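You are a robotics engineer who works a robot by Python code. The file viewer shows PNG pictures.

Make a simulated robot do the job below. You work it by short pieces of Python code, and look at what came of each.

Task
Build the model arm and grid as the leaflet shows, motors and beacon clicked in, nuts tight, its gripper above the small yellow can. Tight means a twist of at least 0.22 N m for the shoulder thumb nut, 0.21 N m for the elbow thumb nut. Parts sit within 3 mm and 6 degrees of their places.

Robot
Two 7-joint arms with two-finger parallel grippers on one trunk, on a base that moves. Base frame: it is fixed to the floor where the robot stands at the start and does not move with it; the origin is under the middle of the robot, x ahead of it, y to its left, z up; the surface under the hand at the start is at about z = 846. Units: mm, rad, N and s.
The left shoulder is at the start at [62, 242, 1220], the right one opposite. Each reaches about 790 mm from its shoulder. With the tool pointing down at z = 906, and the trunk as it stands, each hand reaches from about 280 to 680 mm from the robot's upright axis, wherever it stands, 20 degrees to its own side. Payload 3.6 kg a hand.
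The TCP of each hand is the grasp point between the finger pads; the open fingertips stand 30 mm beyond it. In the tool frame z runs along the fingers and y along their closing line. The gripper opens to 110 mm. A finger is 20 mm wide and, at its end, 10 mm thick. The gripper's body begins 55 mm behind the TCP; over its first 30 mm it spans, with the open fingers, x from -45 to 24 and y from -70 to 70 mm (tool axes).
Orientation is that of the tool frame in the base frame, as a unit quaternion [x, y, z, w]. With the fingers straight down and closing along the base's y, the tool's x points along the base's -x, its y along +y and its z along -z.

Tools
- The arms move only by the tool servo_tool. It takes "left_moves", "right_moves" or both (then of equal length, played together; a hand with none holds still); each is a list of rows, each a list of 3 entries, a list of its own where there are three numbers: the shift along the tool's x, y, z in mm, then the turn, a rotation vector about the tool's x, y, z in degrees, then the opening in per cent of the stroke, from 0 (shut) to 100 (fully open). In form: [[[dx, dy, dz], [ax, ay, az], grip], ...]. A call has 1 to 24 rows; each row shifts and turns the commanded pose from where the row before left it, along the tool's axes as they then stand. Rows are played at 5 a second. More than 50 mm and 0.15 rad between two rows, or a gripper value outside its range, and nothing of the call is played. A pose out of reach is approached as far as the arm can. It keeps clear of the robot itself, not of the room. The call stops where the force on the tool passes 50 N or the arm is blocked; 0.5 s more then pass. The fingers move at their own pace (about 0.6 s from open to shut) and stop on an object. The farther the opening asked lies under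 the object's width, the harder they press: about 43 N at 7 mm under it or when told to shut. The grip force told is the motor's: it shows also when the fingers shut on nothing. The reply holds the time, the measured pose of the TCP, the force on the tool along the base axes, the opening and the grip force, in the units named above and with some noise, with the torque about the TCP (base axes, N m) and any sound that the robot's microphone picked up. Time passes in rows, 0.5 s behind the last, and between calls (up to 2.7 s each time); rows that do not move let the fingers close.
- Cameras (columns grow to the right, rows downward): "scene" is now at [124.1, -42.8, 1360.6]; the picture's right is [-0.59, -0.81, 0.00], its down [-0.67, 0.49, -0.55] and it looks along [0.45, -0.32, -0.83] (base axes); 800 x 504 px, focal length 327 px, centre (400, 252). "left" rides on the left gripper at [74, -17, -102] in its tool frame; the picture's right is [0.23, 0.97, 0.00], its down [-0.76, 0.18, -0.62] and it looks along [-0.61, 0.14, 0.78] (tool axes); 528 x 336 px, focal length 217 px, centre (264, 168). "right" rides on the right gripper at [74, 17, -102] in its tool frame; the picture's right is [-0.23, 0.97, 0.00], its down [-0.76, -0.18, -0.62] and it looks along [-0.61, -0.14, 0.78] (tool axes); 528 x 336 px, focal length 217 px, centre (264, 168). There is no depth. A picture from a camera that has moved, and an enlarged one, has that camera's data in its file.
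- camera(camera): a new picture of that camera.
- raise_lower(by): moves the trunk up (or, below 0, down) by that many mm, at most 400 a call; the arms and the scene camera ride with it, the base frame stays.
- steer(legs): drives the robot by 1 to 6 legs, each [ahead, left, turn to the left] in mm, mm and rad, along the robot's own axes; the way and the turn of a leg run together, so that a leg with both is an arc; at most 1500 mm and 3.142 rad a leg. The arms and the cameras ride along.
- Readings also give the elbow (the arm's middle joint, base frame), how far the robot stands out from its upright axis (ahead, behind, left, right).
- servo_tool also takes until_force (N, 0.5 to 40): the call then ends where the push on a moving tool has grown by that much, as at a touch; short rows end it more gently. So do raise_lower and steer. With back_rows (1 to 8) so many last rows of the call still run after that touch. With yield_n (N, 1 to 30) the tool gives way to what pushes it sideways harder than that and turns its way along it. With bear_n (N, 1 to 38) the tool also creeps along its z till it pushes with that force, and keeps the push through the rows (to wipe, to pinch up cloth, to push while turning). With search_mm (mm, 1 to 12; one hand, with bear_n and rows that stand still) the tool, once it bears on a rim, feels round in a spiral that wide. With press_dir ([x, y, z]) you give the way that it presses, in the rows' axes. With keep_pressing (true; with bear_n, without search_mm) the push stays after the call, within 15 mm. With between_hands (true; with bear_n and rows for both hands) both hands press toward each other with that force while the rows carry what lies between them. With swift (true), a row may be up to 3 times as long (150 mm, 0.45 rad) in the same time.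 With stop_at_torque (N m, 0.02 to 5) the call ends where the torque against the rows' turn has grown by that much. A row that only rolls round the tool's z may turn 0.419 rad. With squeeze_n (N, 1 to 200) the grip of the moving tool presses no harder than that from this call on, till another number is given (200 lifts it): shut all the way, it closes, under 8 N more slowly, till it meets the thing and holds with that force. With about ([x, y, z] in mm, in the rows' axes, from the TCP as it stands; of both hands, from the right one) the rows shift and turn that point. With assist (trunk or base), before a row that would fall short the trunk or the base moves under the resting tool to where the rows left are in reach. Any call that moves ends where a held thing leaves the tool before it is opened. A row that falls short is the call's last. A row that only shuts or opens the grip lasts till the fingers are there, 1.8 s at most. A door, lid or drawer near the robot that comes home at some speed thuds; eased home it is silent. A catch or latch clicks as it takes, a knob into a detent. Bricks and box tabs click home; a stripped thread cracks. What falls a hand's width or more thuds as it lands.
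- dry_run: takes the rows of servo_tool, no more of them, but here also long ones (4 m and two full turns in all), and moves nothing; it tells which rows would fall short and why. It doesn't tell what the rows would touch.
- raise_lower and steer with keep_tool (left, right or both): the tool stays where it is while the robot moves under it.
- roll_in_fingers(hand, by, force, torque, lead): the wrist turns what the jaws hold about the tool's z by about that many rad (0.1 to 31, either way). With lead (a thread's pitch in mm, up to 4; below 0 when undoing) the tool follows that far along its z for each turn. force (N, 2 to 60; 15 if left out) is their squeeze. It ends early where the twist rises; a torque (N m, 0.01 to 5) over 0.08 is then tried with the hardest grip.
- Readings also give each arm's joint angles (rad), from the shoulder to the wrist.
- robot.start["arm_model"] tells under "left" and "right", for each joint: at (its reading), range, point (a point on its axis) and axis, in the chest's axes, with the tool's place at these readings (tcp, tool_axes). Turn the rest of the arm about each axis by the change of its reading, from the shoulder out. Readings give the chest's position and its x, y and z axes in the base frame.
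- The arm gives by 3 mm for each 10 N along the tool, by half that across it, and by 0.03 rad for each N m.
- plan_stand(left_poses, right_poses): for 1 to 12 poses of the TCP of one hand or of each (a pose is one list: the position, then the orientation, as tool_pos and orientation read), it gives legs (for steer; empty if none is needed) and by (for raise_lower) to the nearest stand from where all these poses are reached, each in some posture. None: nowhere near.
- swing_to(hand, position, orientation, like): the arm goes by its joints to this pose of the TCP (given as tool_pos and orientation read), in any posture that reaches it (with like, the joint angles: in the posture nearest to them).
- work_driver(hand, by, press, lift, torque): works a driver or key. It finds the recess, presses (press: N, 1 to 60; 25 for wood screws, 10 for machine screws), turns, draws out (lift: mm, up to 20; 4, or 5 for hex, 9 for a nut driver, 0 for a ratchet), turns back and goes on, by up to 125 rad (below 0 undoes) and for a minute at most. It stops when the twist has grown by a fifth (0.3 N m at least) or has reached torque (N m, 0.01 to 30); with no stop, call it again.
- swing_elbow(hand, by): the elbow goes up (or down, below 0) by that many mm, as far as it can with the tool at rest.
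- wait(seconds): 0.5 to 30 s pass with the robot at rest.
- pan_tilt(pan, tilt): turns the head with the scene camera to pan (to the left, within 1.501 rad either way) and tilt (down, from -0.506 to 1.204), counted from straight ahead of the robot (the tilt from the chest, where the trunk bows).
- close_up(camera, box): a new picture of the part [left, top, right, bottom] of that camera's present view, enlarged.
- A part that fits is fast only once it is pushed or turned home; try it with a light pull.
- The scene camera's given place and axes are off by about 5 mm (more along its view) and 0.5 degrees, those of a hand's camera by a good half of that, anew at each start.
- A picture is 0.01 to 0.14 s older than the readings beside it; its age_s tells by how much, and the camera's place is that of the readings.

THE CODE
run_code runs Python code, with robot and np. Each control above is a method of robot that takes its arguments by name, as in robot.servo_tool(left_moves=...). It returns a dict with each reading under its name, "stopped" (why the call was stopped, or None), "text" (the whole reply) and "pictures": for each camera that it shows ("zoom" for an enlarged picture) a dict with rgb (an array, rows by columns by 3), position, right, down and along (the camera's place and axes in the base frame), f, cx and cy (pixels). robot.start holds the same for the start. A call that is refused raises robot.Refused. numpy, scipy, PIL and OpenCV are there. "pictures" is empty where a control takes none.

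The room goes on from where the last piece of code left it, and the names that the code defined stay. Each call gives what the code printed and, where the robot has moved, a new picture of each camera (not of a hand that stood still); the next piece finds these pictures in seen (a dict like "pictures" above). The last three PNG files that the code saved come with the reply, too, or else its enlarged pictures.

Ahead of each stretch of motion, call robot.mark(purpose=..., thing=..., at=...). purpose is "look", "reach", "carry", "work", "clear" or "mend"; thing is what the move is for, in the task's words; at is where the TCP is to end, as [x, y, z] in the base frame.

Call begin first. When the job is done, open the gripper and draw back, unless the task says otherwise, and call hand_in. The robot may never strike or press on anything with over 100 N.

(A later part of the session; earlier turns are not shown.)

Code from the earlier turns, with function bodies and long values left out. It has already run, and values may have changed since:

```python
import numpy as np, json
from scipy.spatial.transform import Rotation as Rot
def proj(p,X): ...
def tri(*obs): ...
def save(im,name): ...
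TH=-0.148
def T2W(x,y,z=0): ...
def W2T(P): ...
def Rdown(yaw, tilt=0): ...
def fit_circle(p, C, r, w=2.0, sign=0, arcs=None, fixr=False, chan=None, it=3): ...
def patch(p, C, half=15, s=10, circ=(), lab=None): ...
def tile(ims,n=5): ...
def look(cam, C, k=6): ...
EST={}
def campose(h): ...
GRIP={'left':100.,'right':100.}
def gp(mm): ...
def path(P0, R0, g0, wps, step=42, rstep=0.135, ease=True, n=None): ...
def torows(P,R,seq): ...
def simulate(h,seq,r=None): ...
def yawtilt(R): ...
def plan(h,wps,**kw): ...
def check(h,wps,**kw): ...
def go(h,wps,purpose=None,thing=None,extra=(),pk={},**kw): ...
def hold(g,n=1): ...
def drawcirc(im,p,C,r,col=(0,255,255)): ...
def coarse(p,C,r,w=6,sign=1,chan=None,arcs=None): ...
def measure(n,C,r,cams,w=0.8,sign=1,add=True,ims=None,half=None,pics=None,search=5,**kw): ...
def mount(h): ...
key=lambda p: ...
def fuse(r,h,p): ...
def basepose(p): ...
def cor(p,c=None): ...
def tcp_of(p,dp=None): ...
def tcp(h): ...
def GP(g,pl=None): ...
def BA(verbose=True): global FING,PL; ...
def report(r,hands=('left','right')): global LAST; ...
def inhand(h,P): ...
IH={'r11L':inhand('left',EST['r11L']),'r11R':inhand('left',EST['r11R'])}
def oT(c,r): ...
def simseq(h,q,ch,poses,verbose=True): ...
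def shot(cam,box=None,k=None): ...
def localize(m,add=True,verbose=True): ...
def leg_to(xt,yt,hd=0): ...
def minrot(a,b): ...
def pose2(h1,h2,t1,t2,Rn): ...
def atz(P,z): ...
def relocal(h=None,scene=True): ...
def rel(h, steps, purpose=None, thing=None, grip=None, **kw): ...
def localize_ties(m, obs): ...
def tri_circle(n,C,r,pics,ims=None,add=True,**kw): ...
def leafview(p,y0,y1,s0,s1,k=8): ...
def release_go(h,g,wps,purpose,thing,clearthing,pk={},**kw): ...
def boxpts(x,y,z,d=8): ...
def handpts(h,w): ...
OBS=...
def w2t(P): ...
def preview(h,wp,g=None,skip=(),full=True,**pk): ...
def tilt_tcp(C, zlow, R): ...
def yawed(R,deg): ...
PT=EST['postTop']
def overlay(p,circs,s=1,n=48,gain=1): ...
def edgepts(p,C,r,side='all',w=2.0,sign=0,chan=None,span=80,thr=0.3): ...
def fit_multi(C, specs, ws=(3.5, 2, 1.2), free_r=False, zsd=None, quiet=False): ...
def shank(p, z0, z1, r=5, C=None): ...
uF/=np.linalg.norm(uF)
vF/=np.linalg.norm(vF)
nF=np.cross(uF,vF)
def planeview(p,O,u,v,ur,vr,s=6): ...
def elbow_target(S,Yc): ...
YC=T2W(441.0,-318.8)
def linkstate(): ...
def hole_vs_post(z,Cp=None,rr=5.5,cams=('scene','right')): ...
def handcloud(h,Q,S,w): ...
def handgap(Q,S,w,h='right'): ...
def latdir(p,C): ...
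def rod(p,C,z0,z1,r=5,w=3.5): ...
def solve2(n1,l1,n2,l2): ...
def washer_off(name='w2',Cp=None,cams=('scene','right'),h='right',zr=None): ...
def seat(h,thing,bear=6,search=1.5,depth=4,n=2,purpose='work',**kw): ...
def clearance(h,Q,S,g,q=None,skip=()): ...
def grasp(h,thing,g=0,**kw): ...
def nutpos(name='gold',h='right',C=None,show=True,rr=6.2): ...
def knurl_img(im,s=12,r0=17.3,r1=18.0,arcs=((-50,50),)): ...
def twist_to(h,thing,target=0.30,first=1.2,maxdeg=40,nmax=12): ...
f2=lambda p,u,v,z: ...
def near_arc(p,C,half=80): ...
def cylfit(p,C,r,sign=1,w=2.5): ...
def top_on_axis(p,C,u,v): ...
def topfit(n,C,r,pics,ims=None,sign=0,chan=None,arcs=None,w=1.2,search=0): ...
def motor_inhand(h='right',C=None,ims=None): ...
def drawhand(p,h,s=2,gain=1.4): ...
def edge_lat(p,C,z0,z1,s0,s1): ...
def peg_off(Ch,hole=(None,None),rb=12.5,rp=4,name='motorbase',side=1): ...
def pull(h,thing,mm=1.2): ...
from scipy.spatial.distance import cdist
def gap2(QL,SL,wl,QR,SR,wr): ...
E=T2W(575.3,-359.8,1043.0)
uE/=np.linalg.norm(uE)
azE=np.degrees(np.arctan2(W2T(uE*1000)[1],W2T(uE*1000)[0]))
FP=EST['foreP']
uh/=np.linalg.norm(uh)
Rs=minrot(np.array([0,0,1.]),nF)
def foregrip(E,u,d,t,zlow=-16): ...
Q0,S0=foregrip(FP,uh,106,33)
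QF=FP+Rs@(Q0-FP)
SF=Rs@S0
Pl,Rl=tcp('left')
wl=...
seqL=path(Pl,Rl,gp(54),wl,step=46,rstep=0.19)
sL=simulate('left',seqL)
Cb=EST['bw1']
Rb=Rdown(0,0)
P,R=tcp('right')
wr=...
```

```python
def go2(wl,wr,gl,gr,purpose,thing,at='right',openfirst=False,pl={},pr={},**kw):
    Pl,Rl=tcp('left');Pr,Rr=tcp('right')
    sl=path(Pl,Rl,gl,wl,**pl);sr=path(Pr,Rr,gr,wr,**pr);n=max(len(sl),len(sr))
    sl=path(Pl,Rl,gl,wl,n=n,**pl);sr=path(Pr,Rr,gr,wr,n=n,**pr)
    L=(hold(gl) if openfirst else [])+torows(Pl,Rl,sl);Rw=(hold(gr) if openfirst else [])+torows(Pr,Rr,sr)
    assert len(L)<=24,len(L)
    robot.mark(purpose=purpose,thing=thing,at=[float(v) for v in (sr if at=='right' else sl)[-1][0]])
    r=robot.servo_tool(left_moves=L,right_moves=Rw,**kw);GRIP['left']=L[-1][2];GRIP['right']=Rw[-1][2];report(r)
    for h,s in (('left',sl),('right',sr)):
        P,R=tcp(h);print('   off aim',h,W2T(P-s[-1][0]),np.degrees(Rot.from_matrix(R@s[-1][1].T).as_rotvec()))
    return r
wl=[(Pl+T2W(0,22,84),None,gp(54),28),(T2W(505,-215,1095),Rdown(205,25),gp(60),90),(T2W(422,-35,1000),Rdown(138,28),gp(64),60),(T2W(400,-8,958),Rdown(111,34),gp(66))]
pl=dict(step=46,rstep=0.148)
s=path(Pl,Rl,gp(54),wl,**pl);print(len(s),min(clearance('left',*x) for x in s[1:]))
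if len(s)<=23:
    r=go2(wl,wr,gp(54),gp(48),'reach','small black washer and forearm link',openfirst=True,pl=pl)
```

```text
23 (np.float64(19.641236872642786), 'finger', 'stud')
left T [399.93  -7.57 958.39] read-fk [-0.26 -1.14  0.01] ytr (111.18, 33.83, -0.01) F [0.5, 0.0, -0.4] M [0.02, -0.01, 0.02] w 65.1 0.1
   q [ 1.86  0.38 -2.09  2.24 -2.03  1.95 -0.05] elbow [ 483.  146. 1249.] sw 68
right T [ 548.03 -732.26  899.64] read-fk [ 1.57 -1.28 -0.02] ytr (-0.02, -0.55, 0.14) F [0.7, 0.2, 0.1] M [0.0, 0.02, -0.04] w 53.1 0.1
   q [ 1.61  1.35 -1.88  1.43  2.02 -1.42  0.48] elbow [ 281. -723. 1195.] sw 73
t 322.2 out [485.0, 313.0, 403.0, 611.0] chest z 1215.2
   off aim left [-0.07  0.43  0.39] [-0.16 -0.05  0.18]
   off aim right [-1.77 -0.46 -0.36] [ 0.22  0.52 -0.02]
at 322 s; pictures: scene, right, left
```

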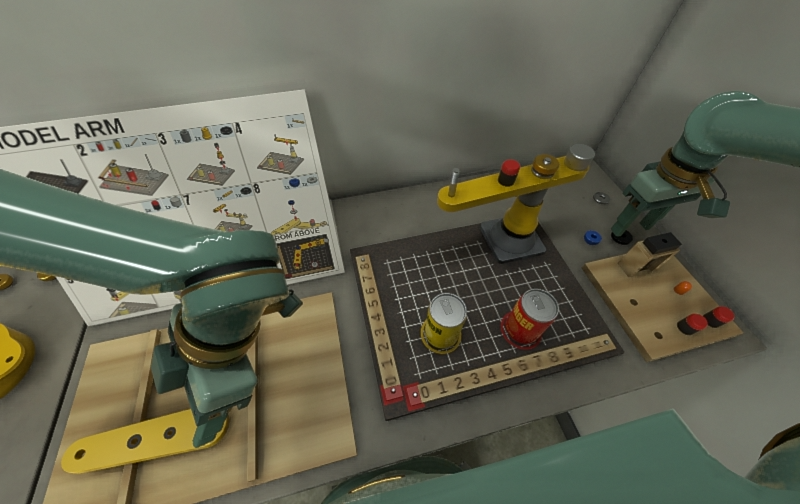

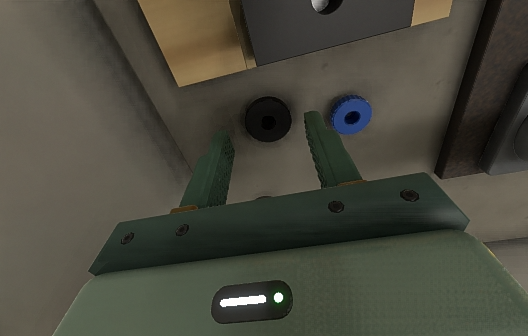

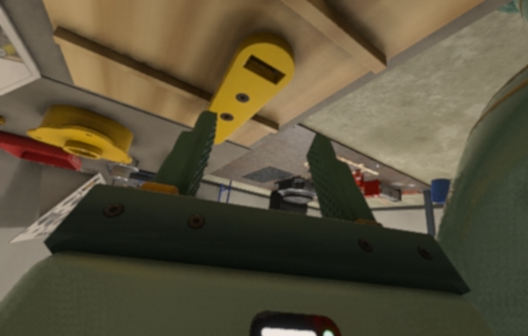

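```python
relocal();ims=[]
ET=T2W(575.2,-359.8,1065.4)
def studnow(ims=None,C=None):
    C=ET if C is None else C
    p=look('scene',C-[0,0,20],6);f=fit_circle(p,C,3.95,1.5,sign=0,fixr=True);l,d=rod(p,C,1024,1040,5)
    fb=fit_circle(p,atz(C,1019.8),5,1.5,sign=0,arcs=near_arc(p,C,70),fixr=True)
    if ims is not None: ims+=[patch(p,f[0],10,15,[(f[0],3.95)],'stud top'),patch(p,fb[0],10,15,[(fb[0],5)],'stud base')]
    d_=W2T(f[0]-PT);print('stud top',W2T(f[0]),'base',W2T(fb[0]),'rod',round(l,2),round(d,2),'azimuth',round(np.degrees(np.arctan2(d_[1],d_[0])),2),'L',round(np.hypot(*d_[:2]),2));return f[0]
studnow(ims)
for n,rr in (('foreP',5.8),('foreA',4.35),('foreB',3.35)):
    C=EST[n];o=measure(n,C,rr,['scene','left'] if n!='foreP' else ['scene'],add=False,search=3,ims=ims)
pR=look('right',Cb,4);pS=look('scene',Cb,6)
f=fit_circle(pR,Cb-[0,0,1],19,2.5,sign=1);print('bw1',W2T(f[0]),f[1:]);ims+=[patch(pR,Cb,25,6,[(Cb,19),(Cb,5.6)]),patch(pS,Cb,25,6,[(Cb,19),(Cb,5.6)])]
save(tile(ims,5),'t.png');save(overlay(pR,[(Cb,19),(Cb,5.6),(atz(Cb,839.5),19,(255,0,0))],s=3,gain=2.5),'a.png')
```

```text
scene 69 pts; dp [ 0.37 -0.23 -0.13] [-0.02 -0.02  0.  ] rms 0.24
stud top [ 574.42 -359.22 1065.4 ] base [ 574.73 -359.36 1019.8 ] rod 0.2 9.8 azimuth 95.4 L 150.75
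foreP scene [391.4  167.68 876.65] r 5.95 e 0.15
foreA scene [391.81 109.33 870.71] r 4.36 e 0.14
foreA left [391.3  110.17 870.71] r 4.38 e 0.22
foreB scene [392.12  69.46 866.54] r 3.2 e 0.15
foreB left [391.65  69.96 866.54] r 3.28 e 0.1
bw1 [ 550.53 -731.76  846.5 ] (np.float64(19.03198019734514), 0.04539207364266851)
at 322 s; pictures: t.png, a.png
```

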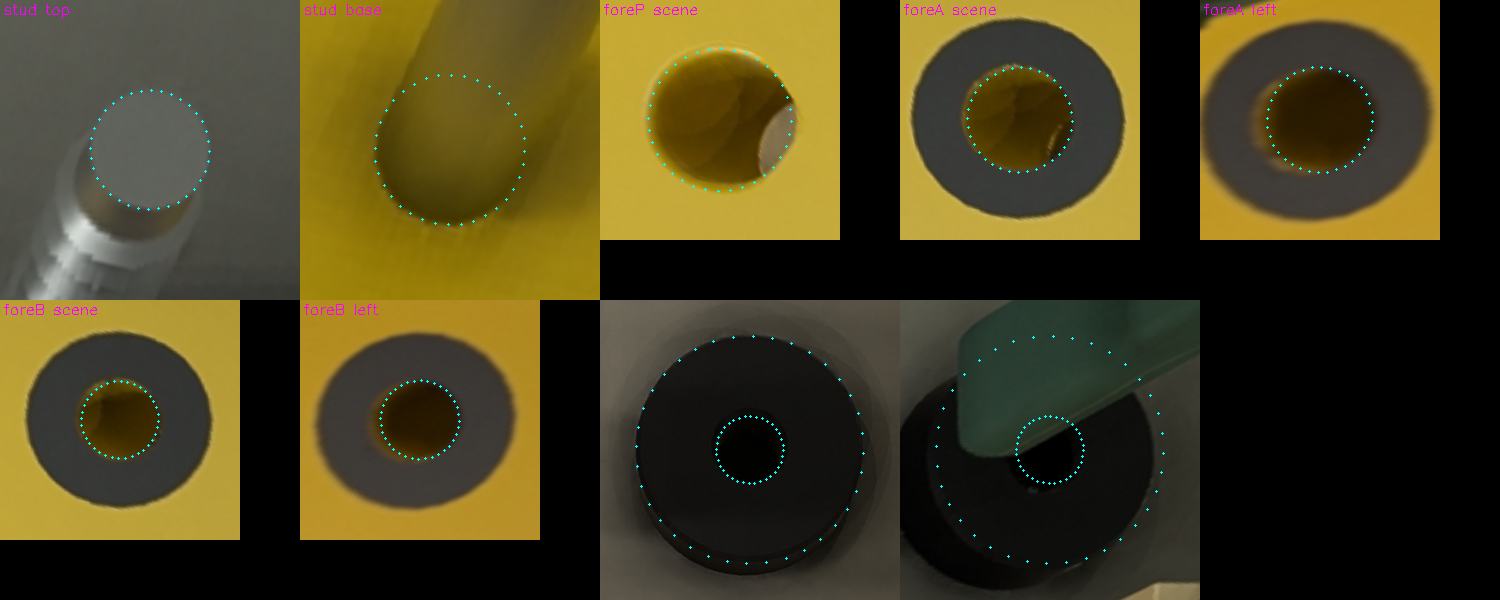

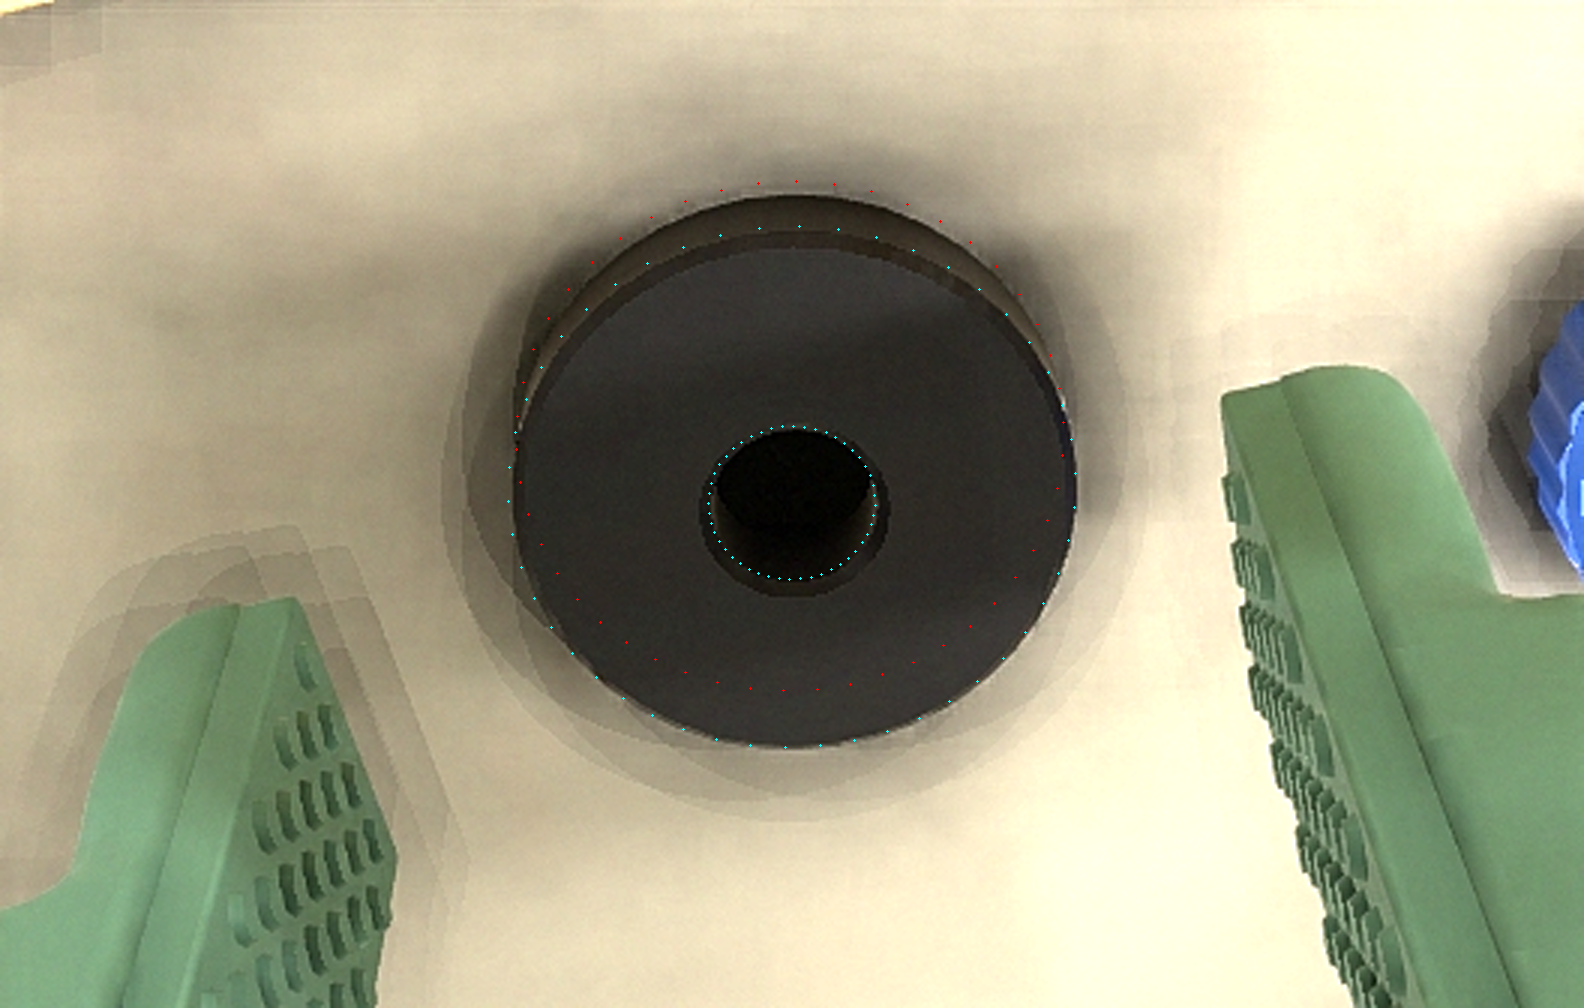

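```python
ET=T2W(574.55,-359.3,1065.4);OBS['stud']=(574.55,-359.3,5,1065.5,1003)
Cb=T2W(551,-731.7,845.7)
r=go('right',[(atz(Cb,880),Rb,gp(50),6),(atz(Cb,870.4),Rb,gp(47))],'reach','small black washer',pk=dict(n=4),until_force=3)
pR=look('right',Cb,4);f=fit_circle(pR,Cb,6.4,1.5,sign=1);print(W2T(f[0]),f[1:],inhand('right',f[0]))
save(overlay(pR,[(f[0],f[1]),(f[0],18.5),(atz(f[0],839.5),19,(255,0,0))],s=3,gain=2.5),'a.png')
```

```text
right T [ 551.42 -731.05  871.34] read-fk [-1.23 -1.42 -1.93] ytr (0.04, 0.29, -0.0) F [0.3, 0.1, 0.2] M [0.0, 0.02, -0.01] w 47.4 0.0
   q [ 1.54  1.31 -1.88  1.39  1.98 -1.31  0.44] elbow [ 289. -721. 1186.] sw 70
t 324.1 out [485.0, 313.0, 403.0, 609.0] chest z 1215.2
   off aim [0.42 0.65 0.94] [-0.04 -0.28  0.04]
[ 551.5  -730.96  845.7 ] (np.float64(6.323444409423113), 0.060999523204300576) [ 0.05  0.09 25.64]
at 324 s; pictures: scene, right, a.png
```

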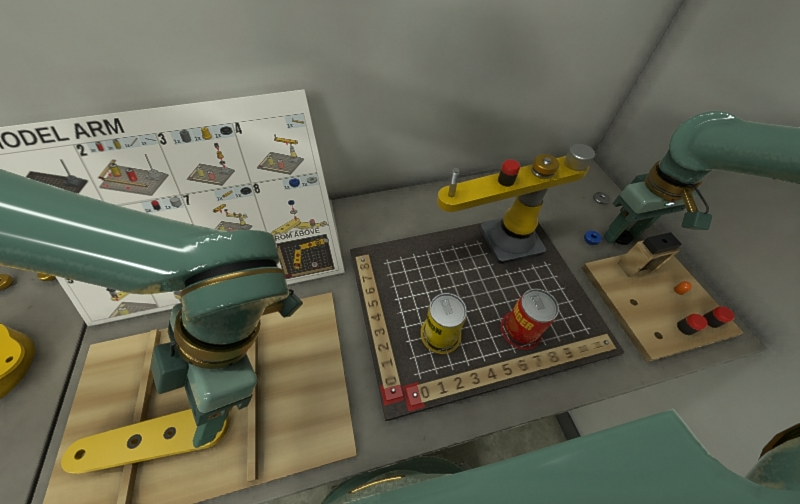

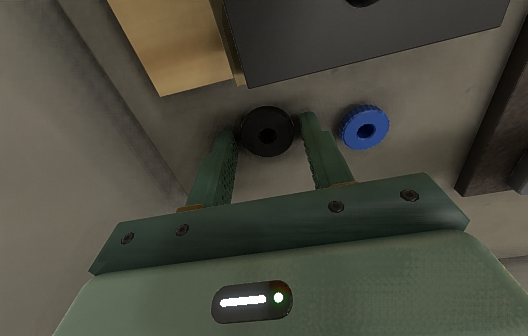

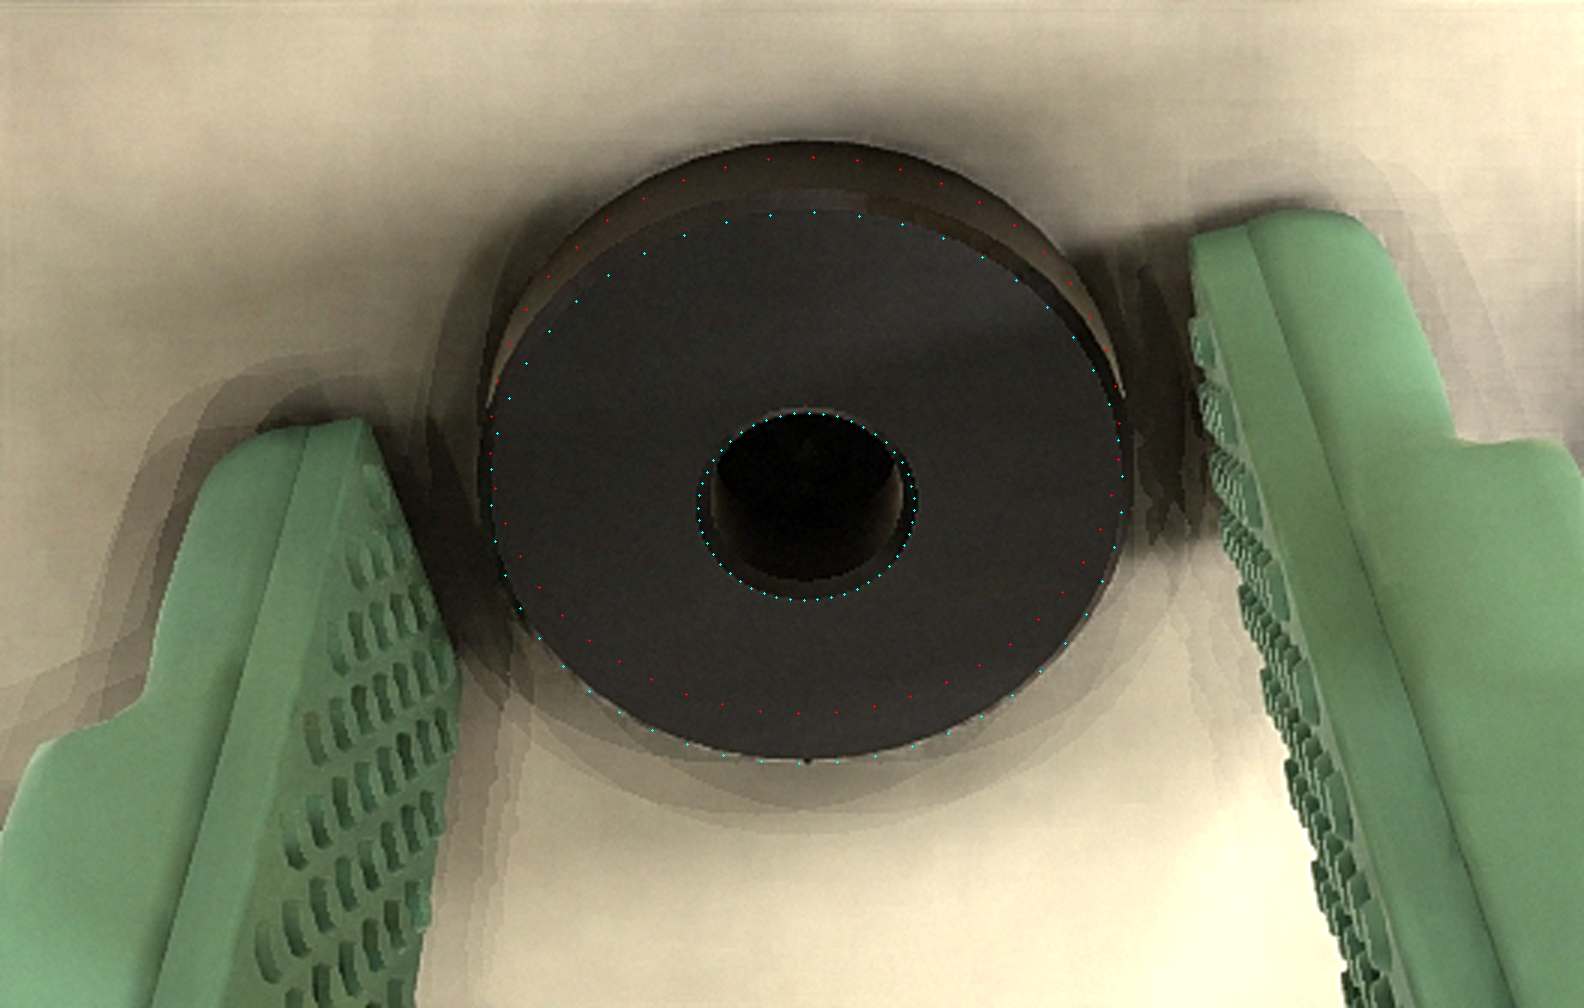

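```python
r=grasp('right','small black washer')
pR=look('right',Cb,4);f=fit_circle(pR,atz(Cb,847),6.3,1.5,sign=1);IH['bw1']=inhand('right',f[0]);print(W2T(f[0]),f[1:],IH['bw1'])
OBS.pop('bw1');P,R=tcp('right');Rq=Rdown(-48,0);Q=atz(ET,1065.4+11+7.5)-Rq@IH['bw1']
wr=[(atz(P,1000),None,0,60),(T2W(552,-640,1115),Rdown(-12,0),0,70),(Q+T2W(-3,-14,14),Rq,0,14),(Q,Rq,0)]
preview('right',wr+[(Q-[0,0,57],Rq,0,0)],g=gp(38),skip=('stud',))
FP=T2W(391.3,167.5,876.65);Q0,S0=foregrip(FP,uh,106,33);QF=FP+Rs@(Q0-FP);SF=Rs@S0
wl=[(QF-SF[:,2]*50,SF,gp(66),20),(QF,SF,gp(62))]
preview('left',wl)
```

```text
right_mean force : [0.16, -0.19, 0.61]
right T [ 550.89 -731.02  871.23] read-fk [-0.52 -1.15 -1.33] ytr (-0.02, 0.16, -0.18) F [0.7, -0.9, 1.4] M [-0.01, -0.04, -0.01] w 36.9 43.4
   q [ 1.54  1.31 -1.88  1.39  1.98 -1.31  0.44] elbow [ 289. -721. 1186.] sw 70
t 325.1 out [485.0, 313.0, 403.0, 608.0] chest z 1215.3
[ 550.3  -731.27  847.  ] (np.float64(6.2333614284061625), 0.08445805852938992) [ 0.66 -0.18 24.23]
[ 551. -731.  894.] [ 1.59  1.34 -1.87  1.42  2.   -1.38  0.48] 0.0 [ 283. -723. 1194.] 25 ('finger', 'blue')
[ 551. -731.  935.] [ 1.68  1.38 -1.84  1.48  2.04 -1.53  0.54] 0.0 [ 272. -727. 1204.] 29 ('elbow', 'right wall')
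[ 551. -727.  976.] [ 1.77  1.4  -1.81  1.52  2.1  -1.69  0.62] 0.0 [ 265. -729. 1212.] 27 ('elbow', 'right wall')
[ 551. -714. 1015.] [ 1.85  1.41 -1.78  1.57  2.17 -1.84  0.77] 0.0 [ 262. -730. 1219.] 26 ('elbow', 'right wall')
[ 551. -692. 1049.] [ 1.92  1.4  -1.75  1.64  2.26 -1.97  0.97] 0.0 [ 264. -729. 1226.] 27 ('elbow', 'right wall')
[ 552. -665. 1080.] [ 2.    1.37 -1.74  1.7   2.35 -2.08  1.17] 0.0 [ 271. -726. 1235.] 30 ('elbow', 'right wall')
[ 553. -631. 1103.] [ 2.05  1.33 -1.74  1.76  2.43 -2.14  1.39] 0.0 [ 283. -722. 1245.] 34 ('elbow', 'right wall')
[ 556. -591. 1115.] [ 2.09  1.26 -1.76  1.81  2.48 -2.14  1.61] 0.0 [ 299. -715. 1255.] 41 ('elbow', 'right wall')
[ 559. -550. 1117.] [ 2.11  1.19 -1.78  1.86  2.48 -2.1   1.81] 0.0 [ 318. -705. 1265.] 46 ('finger', 'cwU')
[ 562. -509. 1118.] [ 2.12  1.1  -1.8   1.9   2.49 -2.04  1.98] 0.0 [ 339. -691. 1277.] 46 ('finger', 'post')
[ 565. -468. 1120.] [ 2.13  1.   -1.81  1.91  2.48 -1.98  2.15] 0.0 [ 362. -673. 1289.] 40 ('finger', 'motorU')
[ 568. -427. 1121.] [ 2.14  0.89 -1.83  1.91  2.48 -1.91  2.31] 0.0 [ 385. -651. 1301.] 41 ('finger', 'motorU')
[ 571. -386. 1122.] [ 2.15  0.77 -1.84  1.89  2.49 -1.86  2.46] 0.0 [ 406. -624. 1314.] 55 ('finger', 'motorU')
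[ 575. -360. 1096.] [ 2.09  0.7  -1.84  1.88  2.41 -1.78  2.51] 0.0 [ 424. -607. 1305.] 47 ('finger', 'link12')
[ 575. -360. 1066.] [ 2.03  0.71 -1.85  1.9   2.32 -1.72  2.5 ] 0.0 [ 429. -607. 1288.] 16 ('finger', 'link12')
[ 575. -360. 1051.] [ 1.99  0.71 -1.86  1.9   2.27 -1.7   2.5 ] 0.0 [ 431. -608. 1280.] 1 ('finger', 'link12')
16 every row is in reach
[398.  -4. 951.] [ 1.86  0.35 -2.13  2.25 -2.06  1.95 -0.07] 0.0 [ 487.  141. 1246.] 119 ('camera', 'plate')
[396.   3. 939.] [ 1.85  0.31 -2.19  2.26 -2.12  1.93 -0.11] 0.0 [ 490.  129. 1244.] 103 ('camera', 'plate')
[394.  10. 927.] [ 1.84  0.26 -2.25  2.28 -2.18  1.92 -0.13] 0.0 [ 493.  116. 1240.] 87 ('camera', 'plate')
[393.  22. 910.] [ 1.82  0.24 -2.32  2.29 -2.25  1.89 -0.14] 0.0 [ 495.  110. 1232.] 68 ('camera', 'plate')
[392.  39. 889.] [ 1.78  0.27 -2.39  2.28 -2.32  1.85 -0.13] 0.0 [ 494.  120. 1219.] 47 ('camera', 'plate')
[392.  47. 879.] [ 1.77  0.28 -2.42  2.27 -2.35  1.83 -0.12] 0.0 [ 493.  125. 1213.] 37 ('camera', 'plate')
6 every row is in reach
at 325 s; pictures: scene, right, 2262_zoom.png
```

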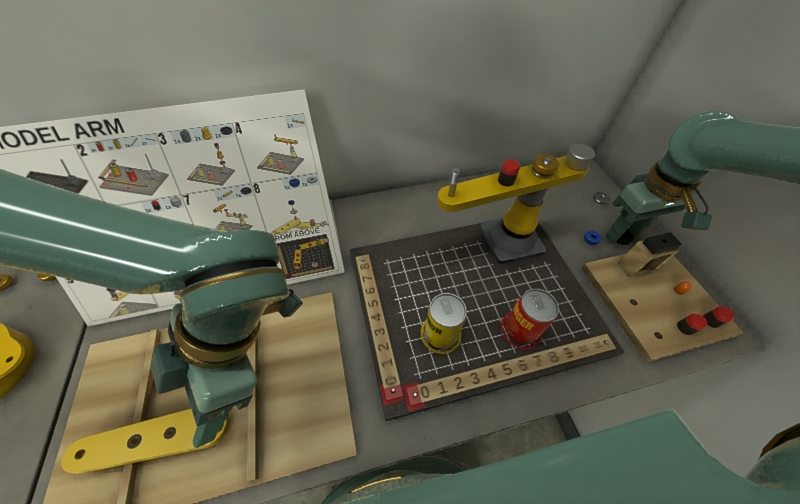

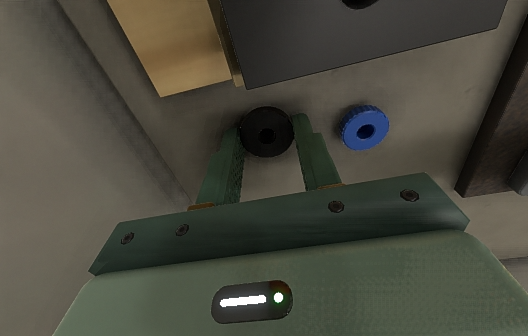

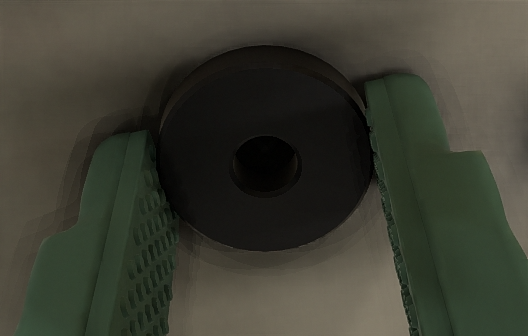

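```python
r=go2(wl,wr,GRIP['left'],0,'carry','small black washer')
relocal('right');P,R=tcp('right');C=P+R@IH['bw1'];print('top',W2T(C),'stud',W2T(ET))
ims=[];studnow(ims)
pS=look('scene',C-[0,0,20],6);pR=look('right',C-[0,0,20],3.5)
cs=[(C,6.3),(C,18.5),(C-[0,0,7.5],19),(ET,3.95,(255,0,0)),(atz(ET,1019.8),5,(255,0,0))]
a=overlay(pS,cs,s=3,gain=2.2);save(a[150:1350,700:1700],'a.png');save(overlay(pR,cs,s=3,gain=2),'b.png')
```

```text
left T [391.42  47.67 879.03] read-fk [ 1.11 -1.74 -0.66] ytr (90.45, 39.0, 0.35) F [0.1, 0.1, 0.4] M [-0.02, 0.01, 0.02] w 62.8 0.0
   q [ 1.76  0.28 -2.43  2.25 -2.34  1.81 -0.12] elbow [ 490.  122. 1216.] sw 58
right T [ 575.13 -359.97 1108.71] read-fk [ 1.26 -1.47 -1.21] ytr (-48.15, -0.11, -0.04) F [-0.2, 1.0, -0.6] M [0.03, 0.03, -0.01] w 36.9 42.8
   q [ 2.12  0.69 -1.86  1.86  2.44 -1.77  2.49] elbow [ 422. -604. 1321.] sw 75
t 328.6 out [512.0, 313.0, 379.0, 490.0] chest z 1221.0
   off aim left [-0.79  1.06  0.2 ] [0.14 0.33 0.01]
   off aim right [ 0.   -0.29  0.59] [ 0.06  0.1  -0.15]
scene 70 pts; dp [ 0.03 -0.5   0.15] [-0.04 -0.01 -0.  ] rms 0.24
right 52 pts; dp [-0.04  0.05  0.28] [-0.04 -0.02  0.01] rms 0.27
top [ 574.58 -359.87 1084.35] stud [ 574.55 -359.3  1065.4 ]
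stud top [ 574.41 -358.89 1065.4 ] base [ 574.73 -359.4  1019.8 ] rod -0.02 9.95 azimuth 95.39 L 151.08
at 329 s; pictures: scene, right, left, a.png, b.png
```

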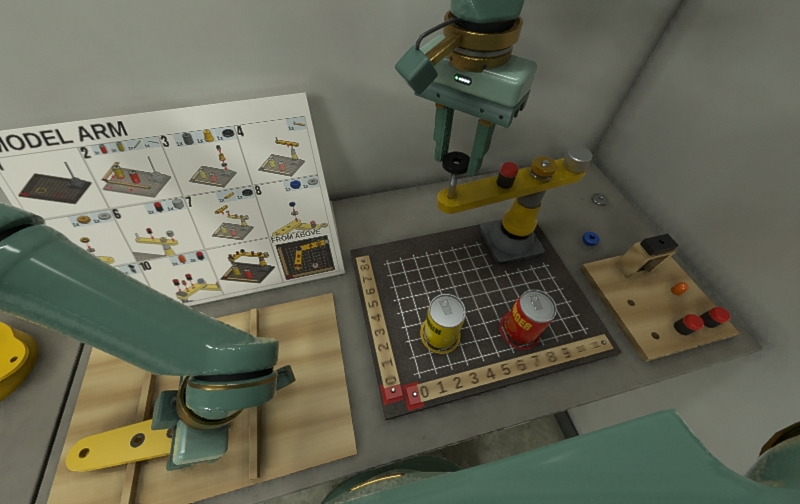

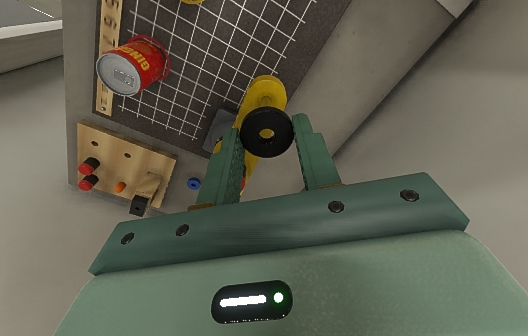

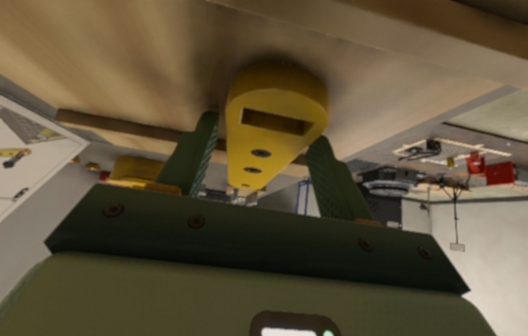

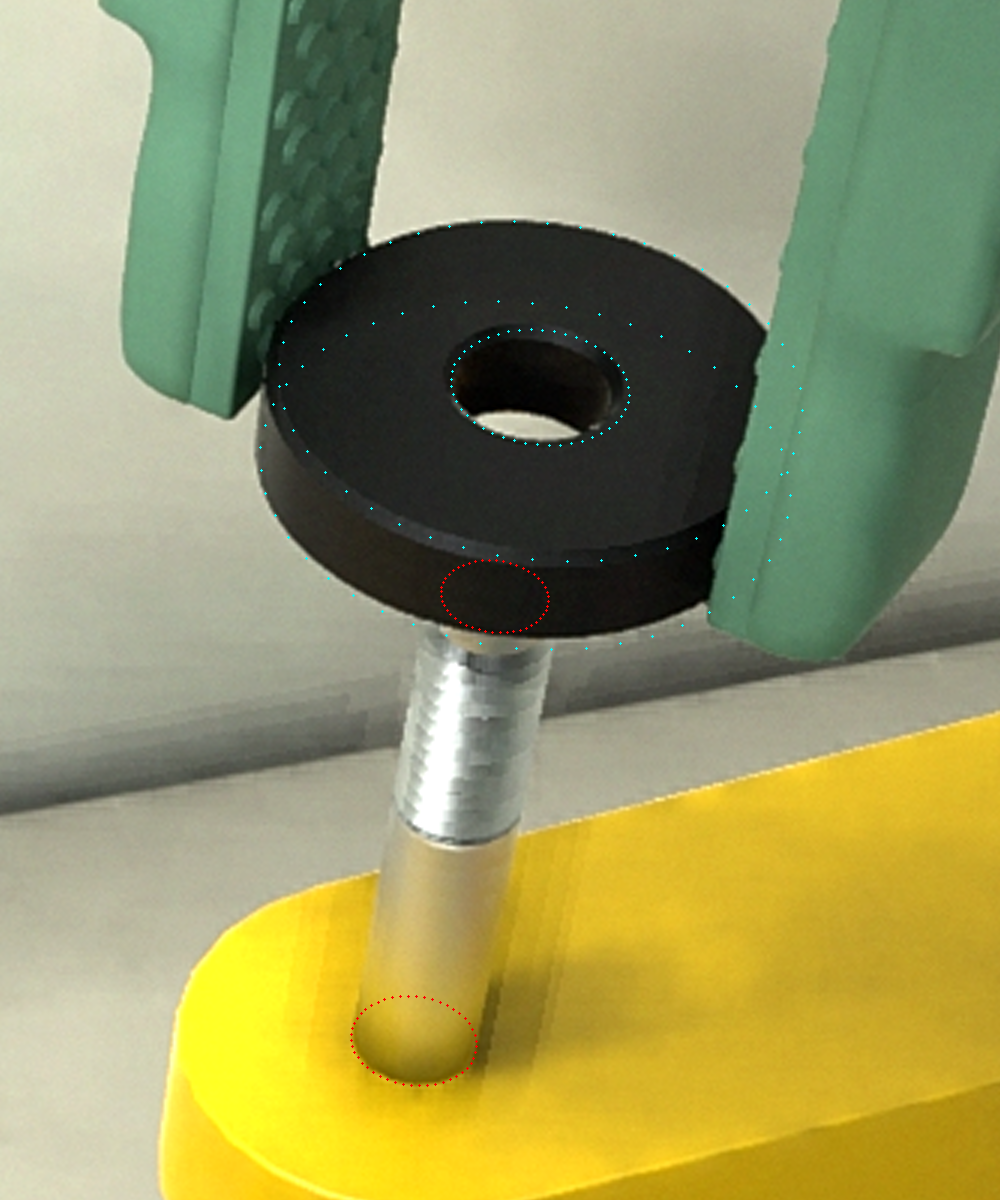

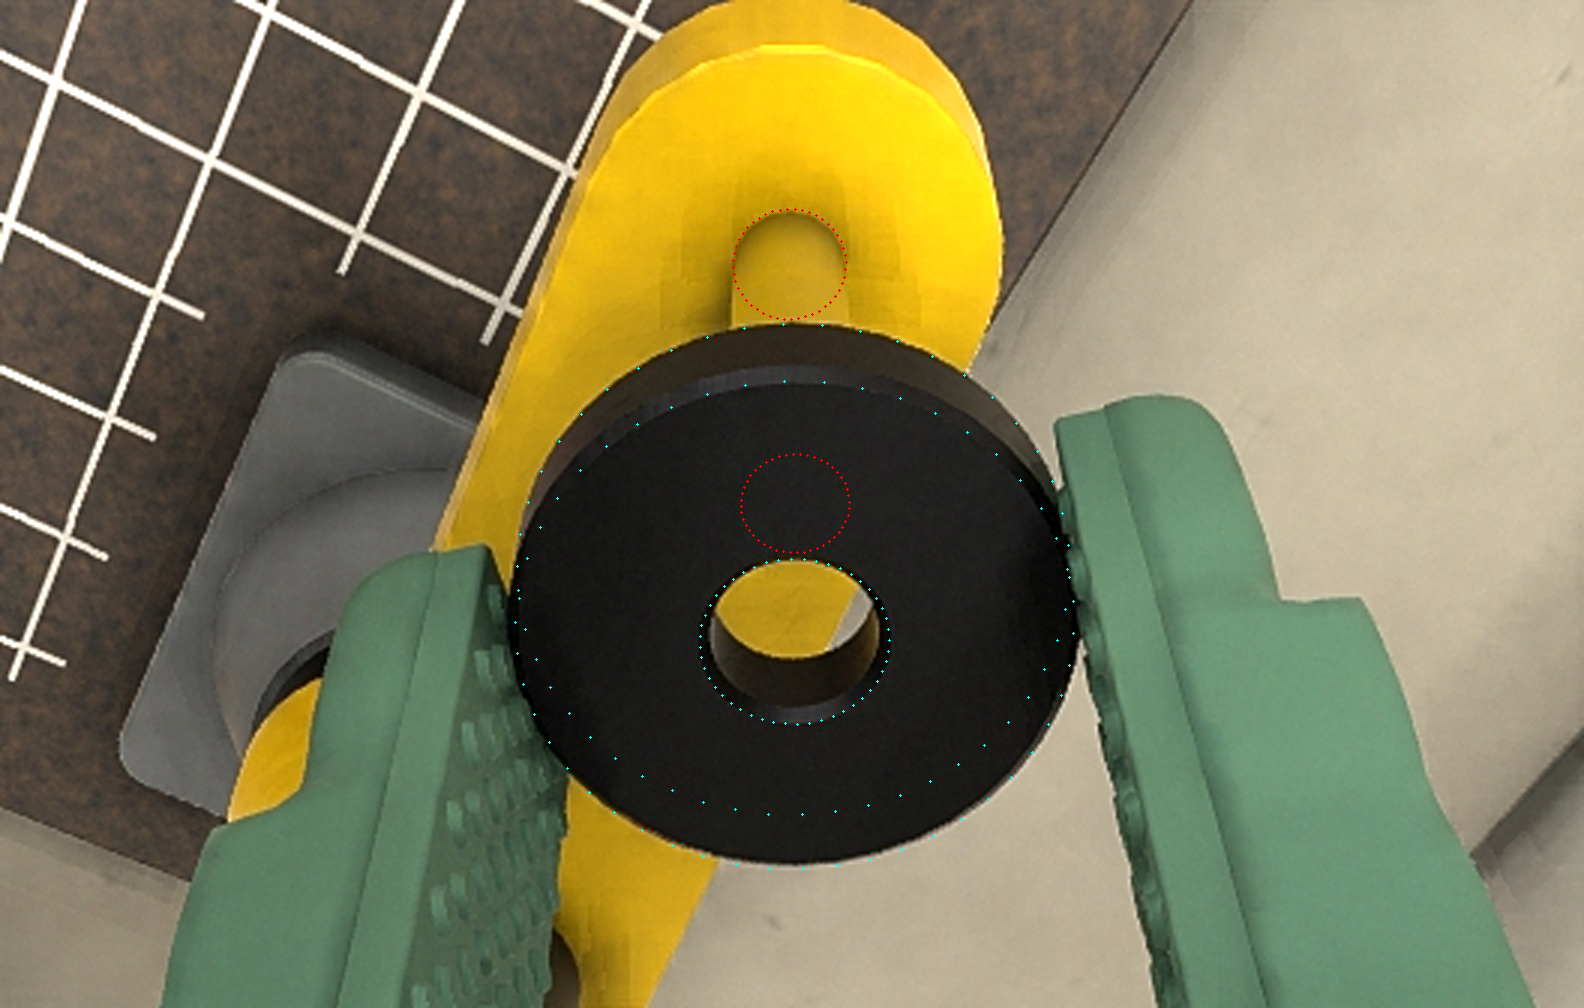

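```python
fR=fit_circle(pR,C,6.3,0.6,sign=1,arcs=[(200,40)],fixr=True);fS=fit_circle(pS,C+T2W(0.2,0.5),6.3,0.8,sign=0,fixr=True)
Ct=tri((pR,*proj(pR,fR[0])),(pS,*proj(pS,fS[0])))[0];print(W2T(Ct),W2T(Ct-ET),inhand('right',Ct))
o=W2T(Ct-ET);IH['bw1']=inhand('right',Ct)
dz=Ct[2]-1065.4
r=rel('right',[(-o[0]*0.8,-o[1]*0.8,-dz*0.35),(0,0,-dz*0.3),(0,0,-dz*0.22),(0,0,-dz*0.13)],'carry','small black washer',until_force=5)
def concentric(name,Cp,rr,h='right',sign=1,**kw):
    P,R=tcp(h);C=P+R@IH[name];out=[];ims=[]
    for cam in (h,'scene'):
        p=look(cam,Cp,6);ft=fit_circle(p,coarse(p,Cp,3.95,2,-1,None,None),3.95,0.5,sign=-1,fixr=True);fw=fit_circle(p,C+(ft[0]-Cp),rr,1.2,sign=sign,fixr=True,**kw)
        print(cam,'tip',W2T(ft[0]),round(ft[2],2),'hole',W2T(fw[0]),round(fw[2],2),'offset',W2T(fw[0]-ft[0]));out.append(fw[0]-ft[0])
        ims.append(np.clip(patch(p,Cp,11,30,[(ft[0],3.95),(fw[0],rr)],cam)*2.2,0,255).astype(np.uint8))
    save(tile(ims),'t.png');return out
o=concentric('bw1',ET,6.3)
```

```text
[ 574.31 -359.27 1085.31] [-0.24  0.03 19.91] [ 1.29  0.02 23.26]
right T [ 575.55 -359.13 1087.99] read-fk [ 1.87 -2.15 -1.77] ytr (-48.08, 0.01, -0.13) F [0.1, 0.4, -0.5] M [-0.04, -0.01, 0.02] w 36.9 43.1
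   q [ 2.08  0.69 -1.87  1.88  2.38 -1.74  2.49] elbow [ 425. -605. 1309.] sw 75
t 329.9 out [513.0, 313.0, 379.0, 489.0] chest z 1221.0
   moved [  0.36   1.12 -20.59]
right tip [ 573.95 -358.5  1065.4 ] 0.0 hole [ 574.08 -357.01 1064.73] 0.26 offset [ 0.12  1.49 -0.67]
scene tip [ 574.43 -358.86 1065.4 ] 0.1 hole [ 574.26 -357.94 1064.73] 0.18 offset [-0.17  0.92 -0.67]
at 330 s; pictures: scene, right, t.png
```

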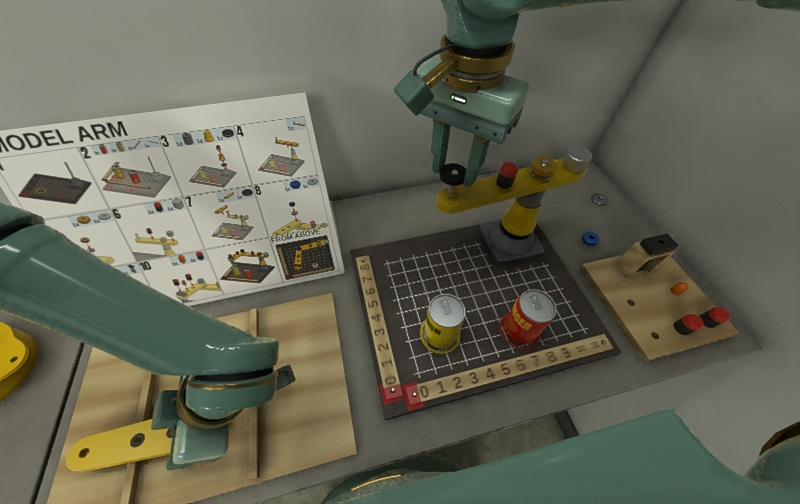

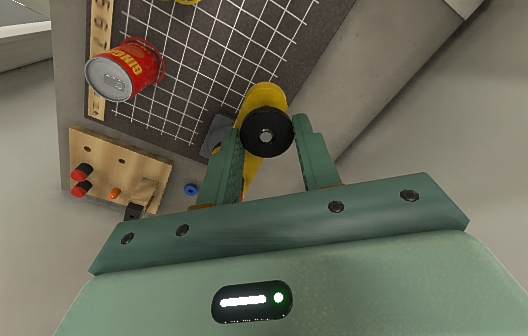

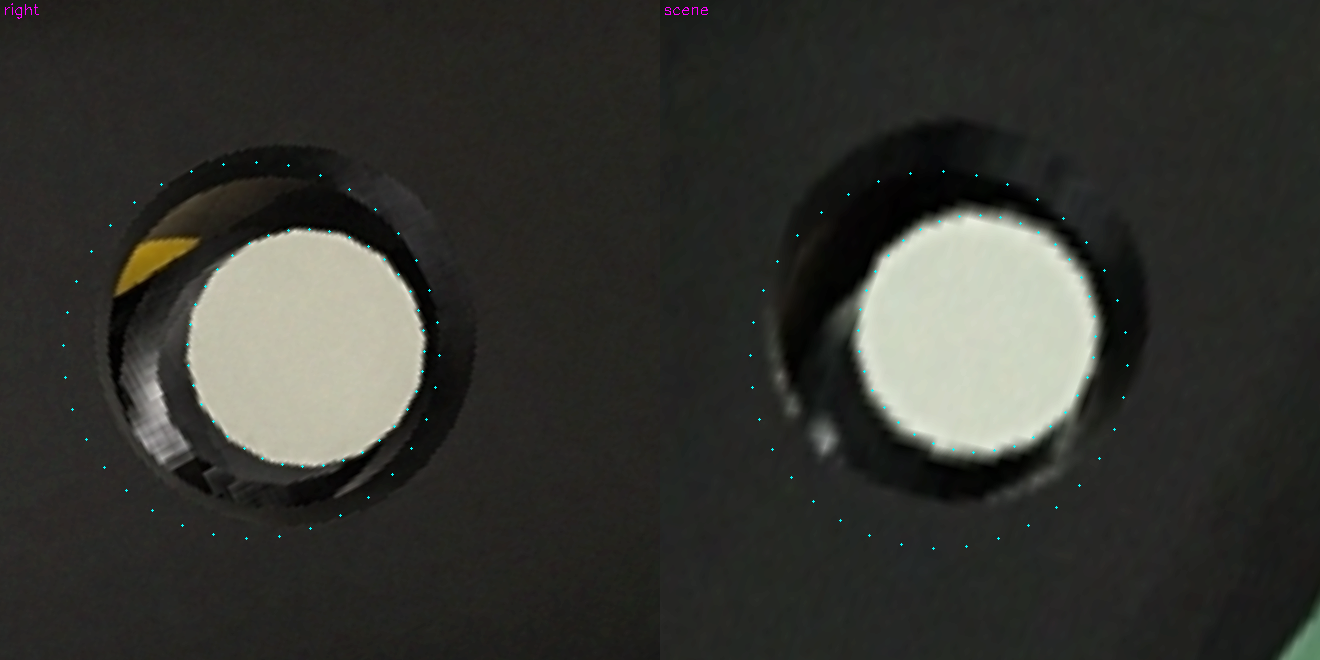

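```python
r=rel('right',[(-0.3,-0.9,-2),(0,0,-5),(0,0,-5),(0,0,-3),(0,0,-5),(0,0,-5),(0,0,-5),(0,0,-5),(0,0,-3),(0,0,-2.5)],'carry','small black washer',until_force=3.5)
P,R=tcp('right');C=P+R@IH['bw1'];print(W2T(C));relocal();ims=[];studnow(ims)
pS=look('scene',C,6);pR=look('right',C,5)
a=overlay(pS,[(atz(ET,1019.8),19,(255,0,0))],s=3,gain=2.2);save(a[150:1350,700:1700],'a.png');save(overlay(pR,[],s=3,gain=2),'b.png')
```

```text
STOPPED: stopped in row 10 (right hand): the force on the tool changed by as much as was asked; the commanded pose now lies on the row's line, as far along as the tool got
   stopped in row 10 (right hand) : the force on the tool changed by as much as was asked; the commanded pose now lies on the row's line, as far along as the tool got
right T [ 574.83 -360.45 1050.84] read-fk [ 0.3  -1.19 -2.61] ytr (-48.06, -0.05, -0.06) F [0.4, -0.7, -0.6] M [-0.01, 0.01, 0.03] w 36.9 43.0
   q [ 2.    0.7  -1.89  1.9   2.26 -1.67  2.48] elbow [ 434. -608. 1287.] sw 76
t 332.6 out [512.0, 313.0, 379.0, 492.0] chest z 1221.0
   moved [ -0.72  -1.32 -37.15]
[ 573.95 -359.48 1027.58]
scene 69 pts; dp [ 0.4  -0.36  0.16] [-0.03 -0.02  0.  ] rms 0.23
stud top [ 574.39 -359.22 1065.4 ] base [ 575.48 -358.61 1019.8 ] rod 0.05 9.9 azimuth 95.41 L 150.75
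at 333 s; pictures: scene, right, a.png, b.png
```

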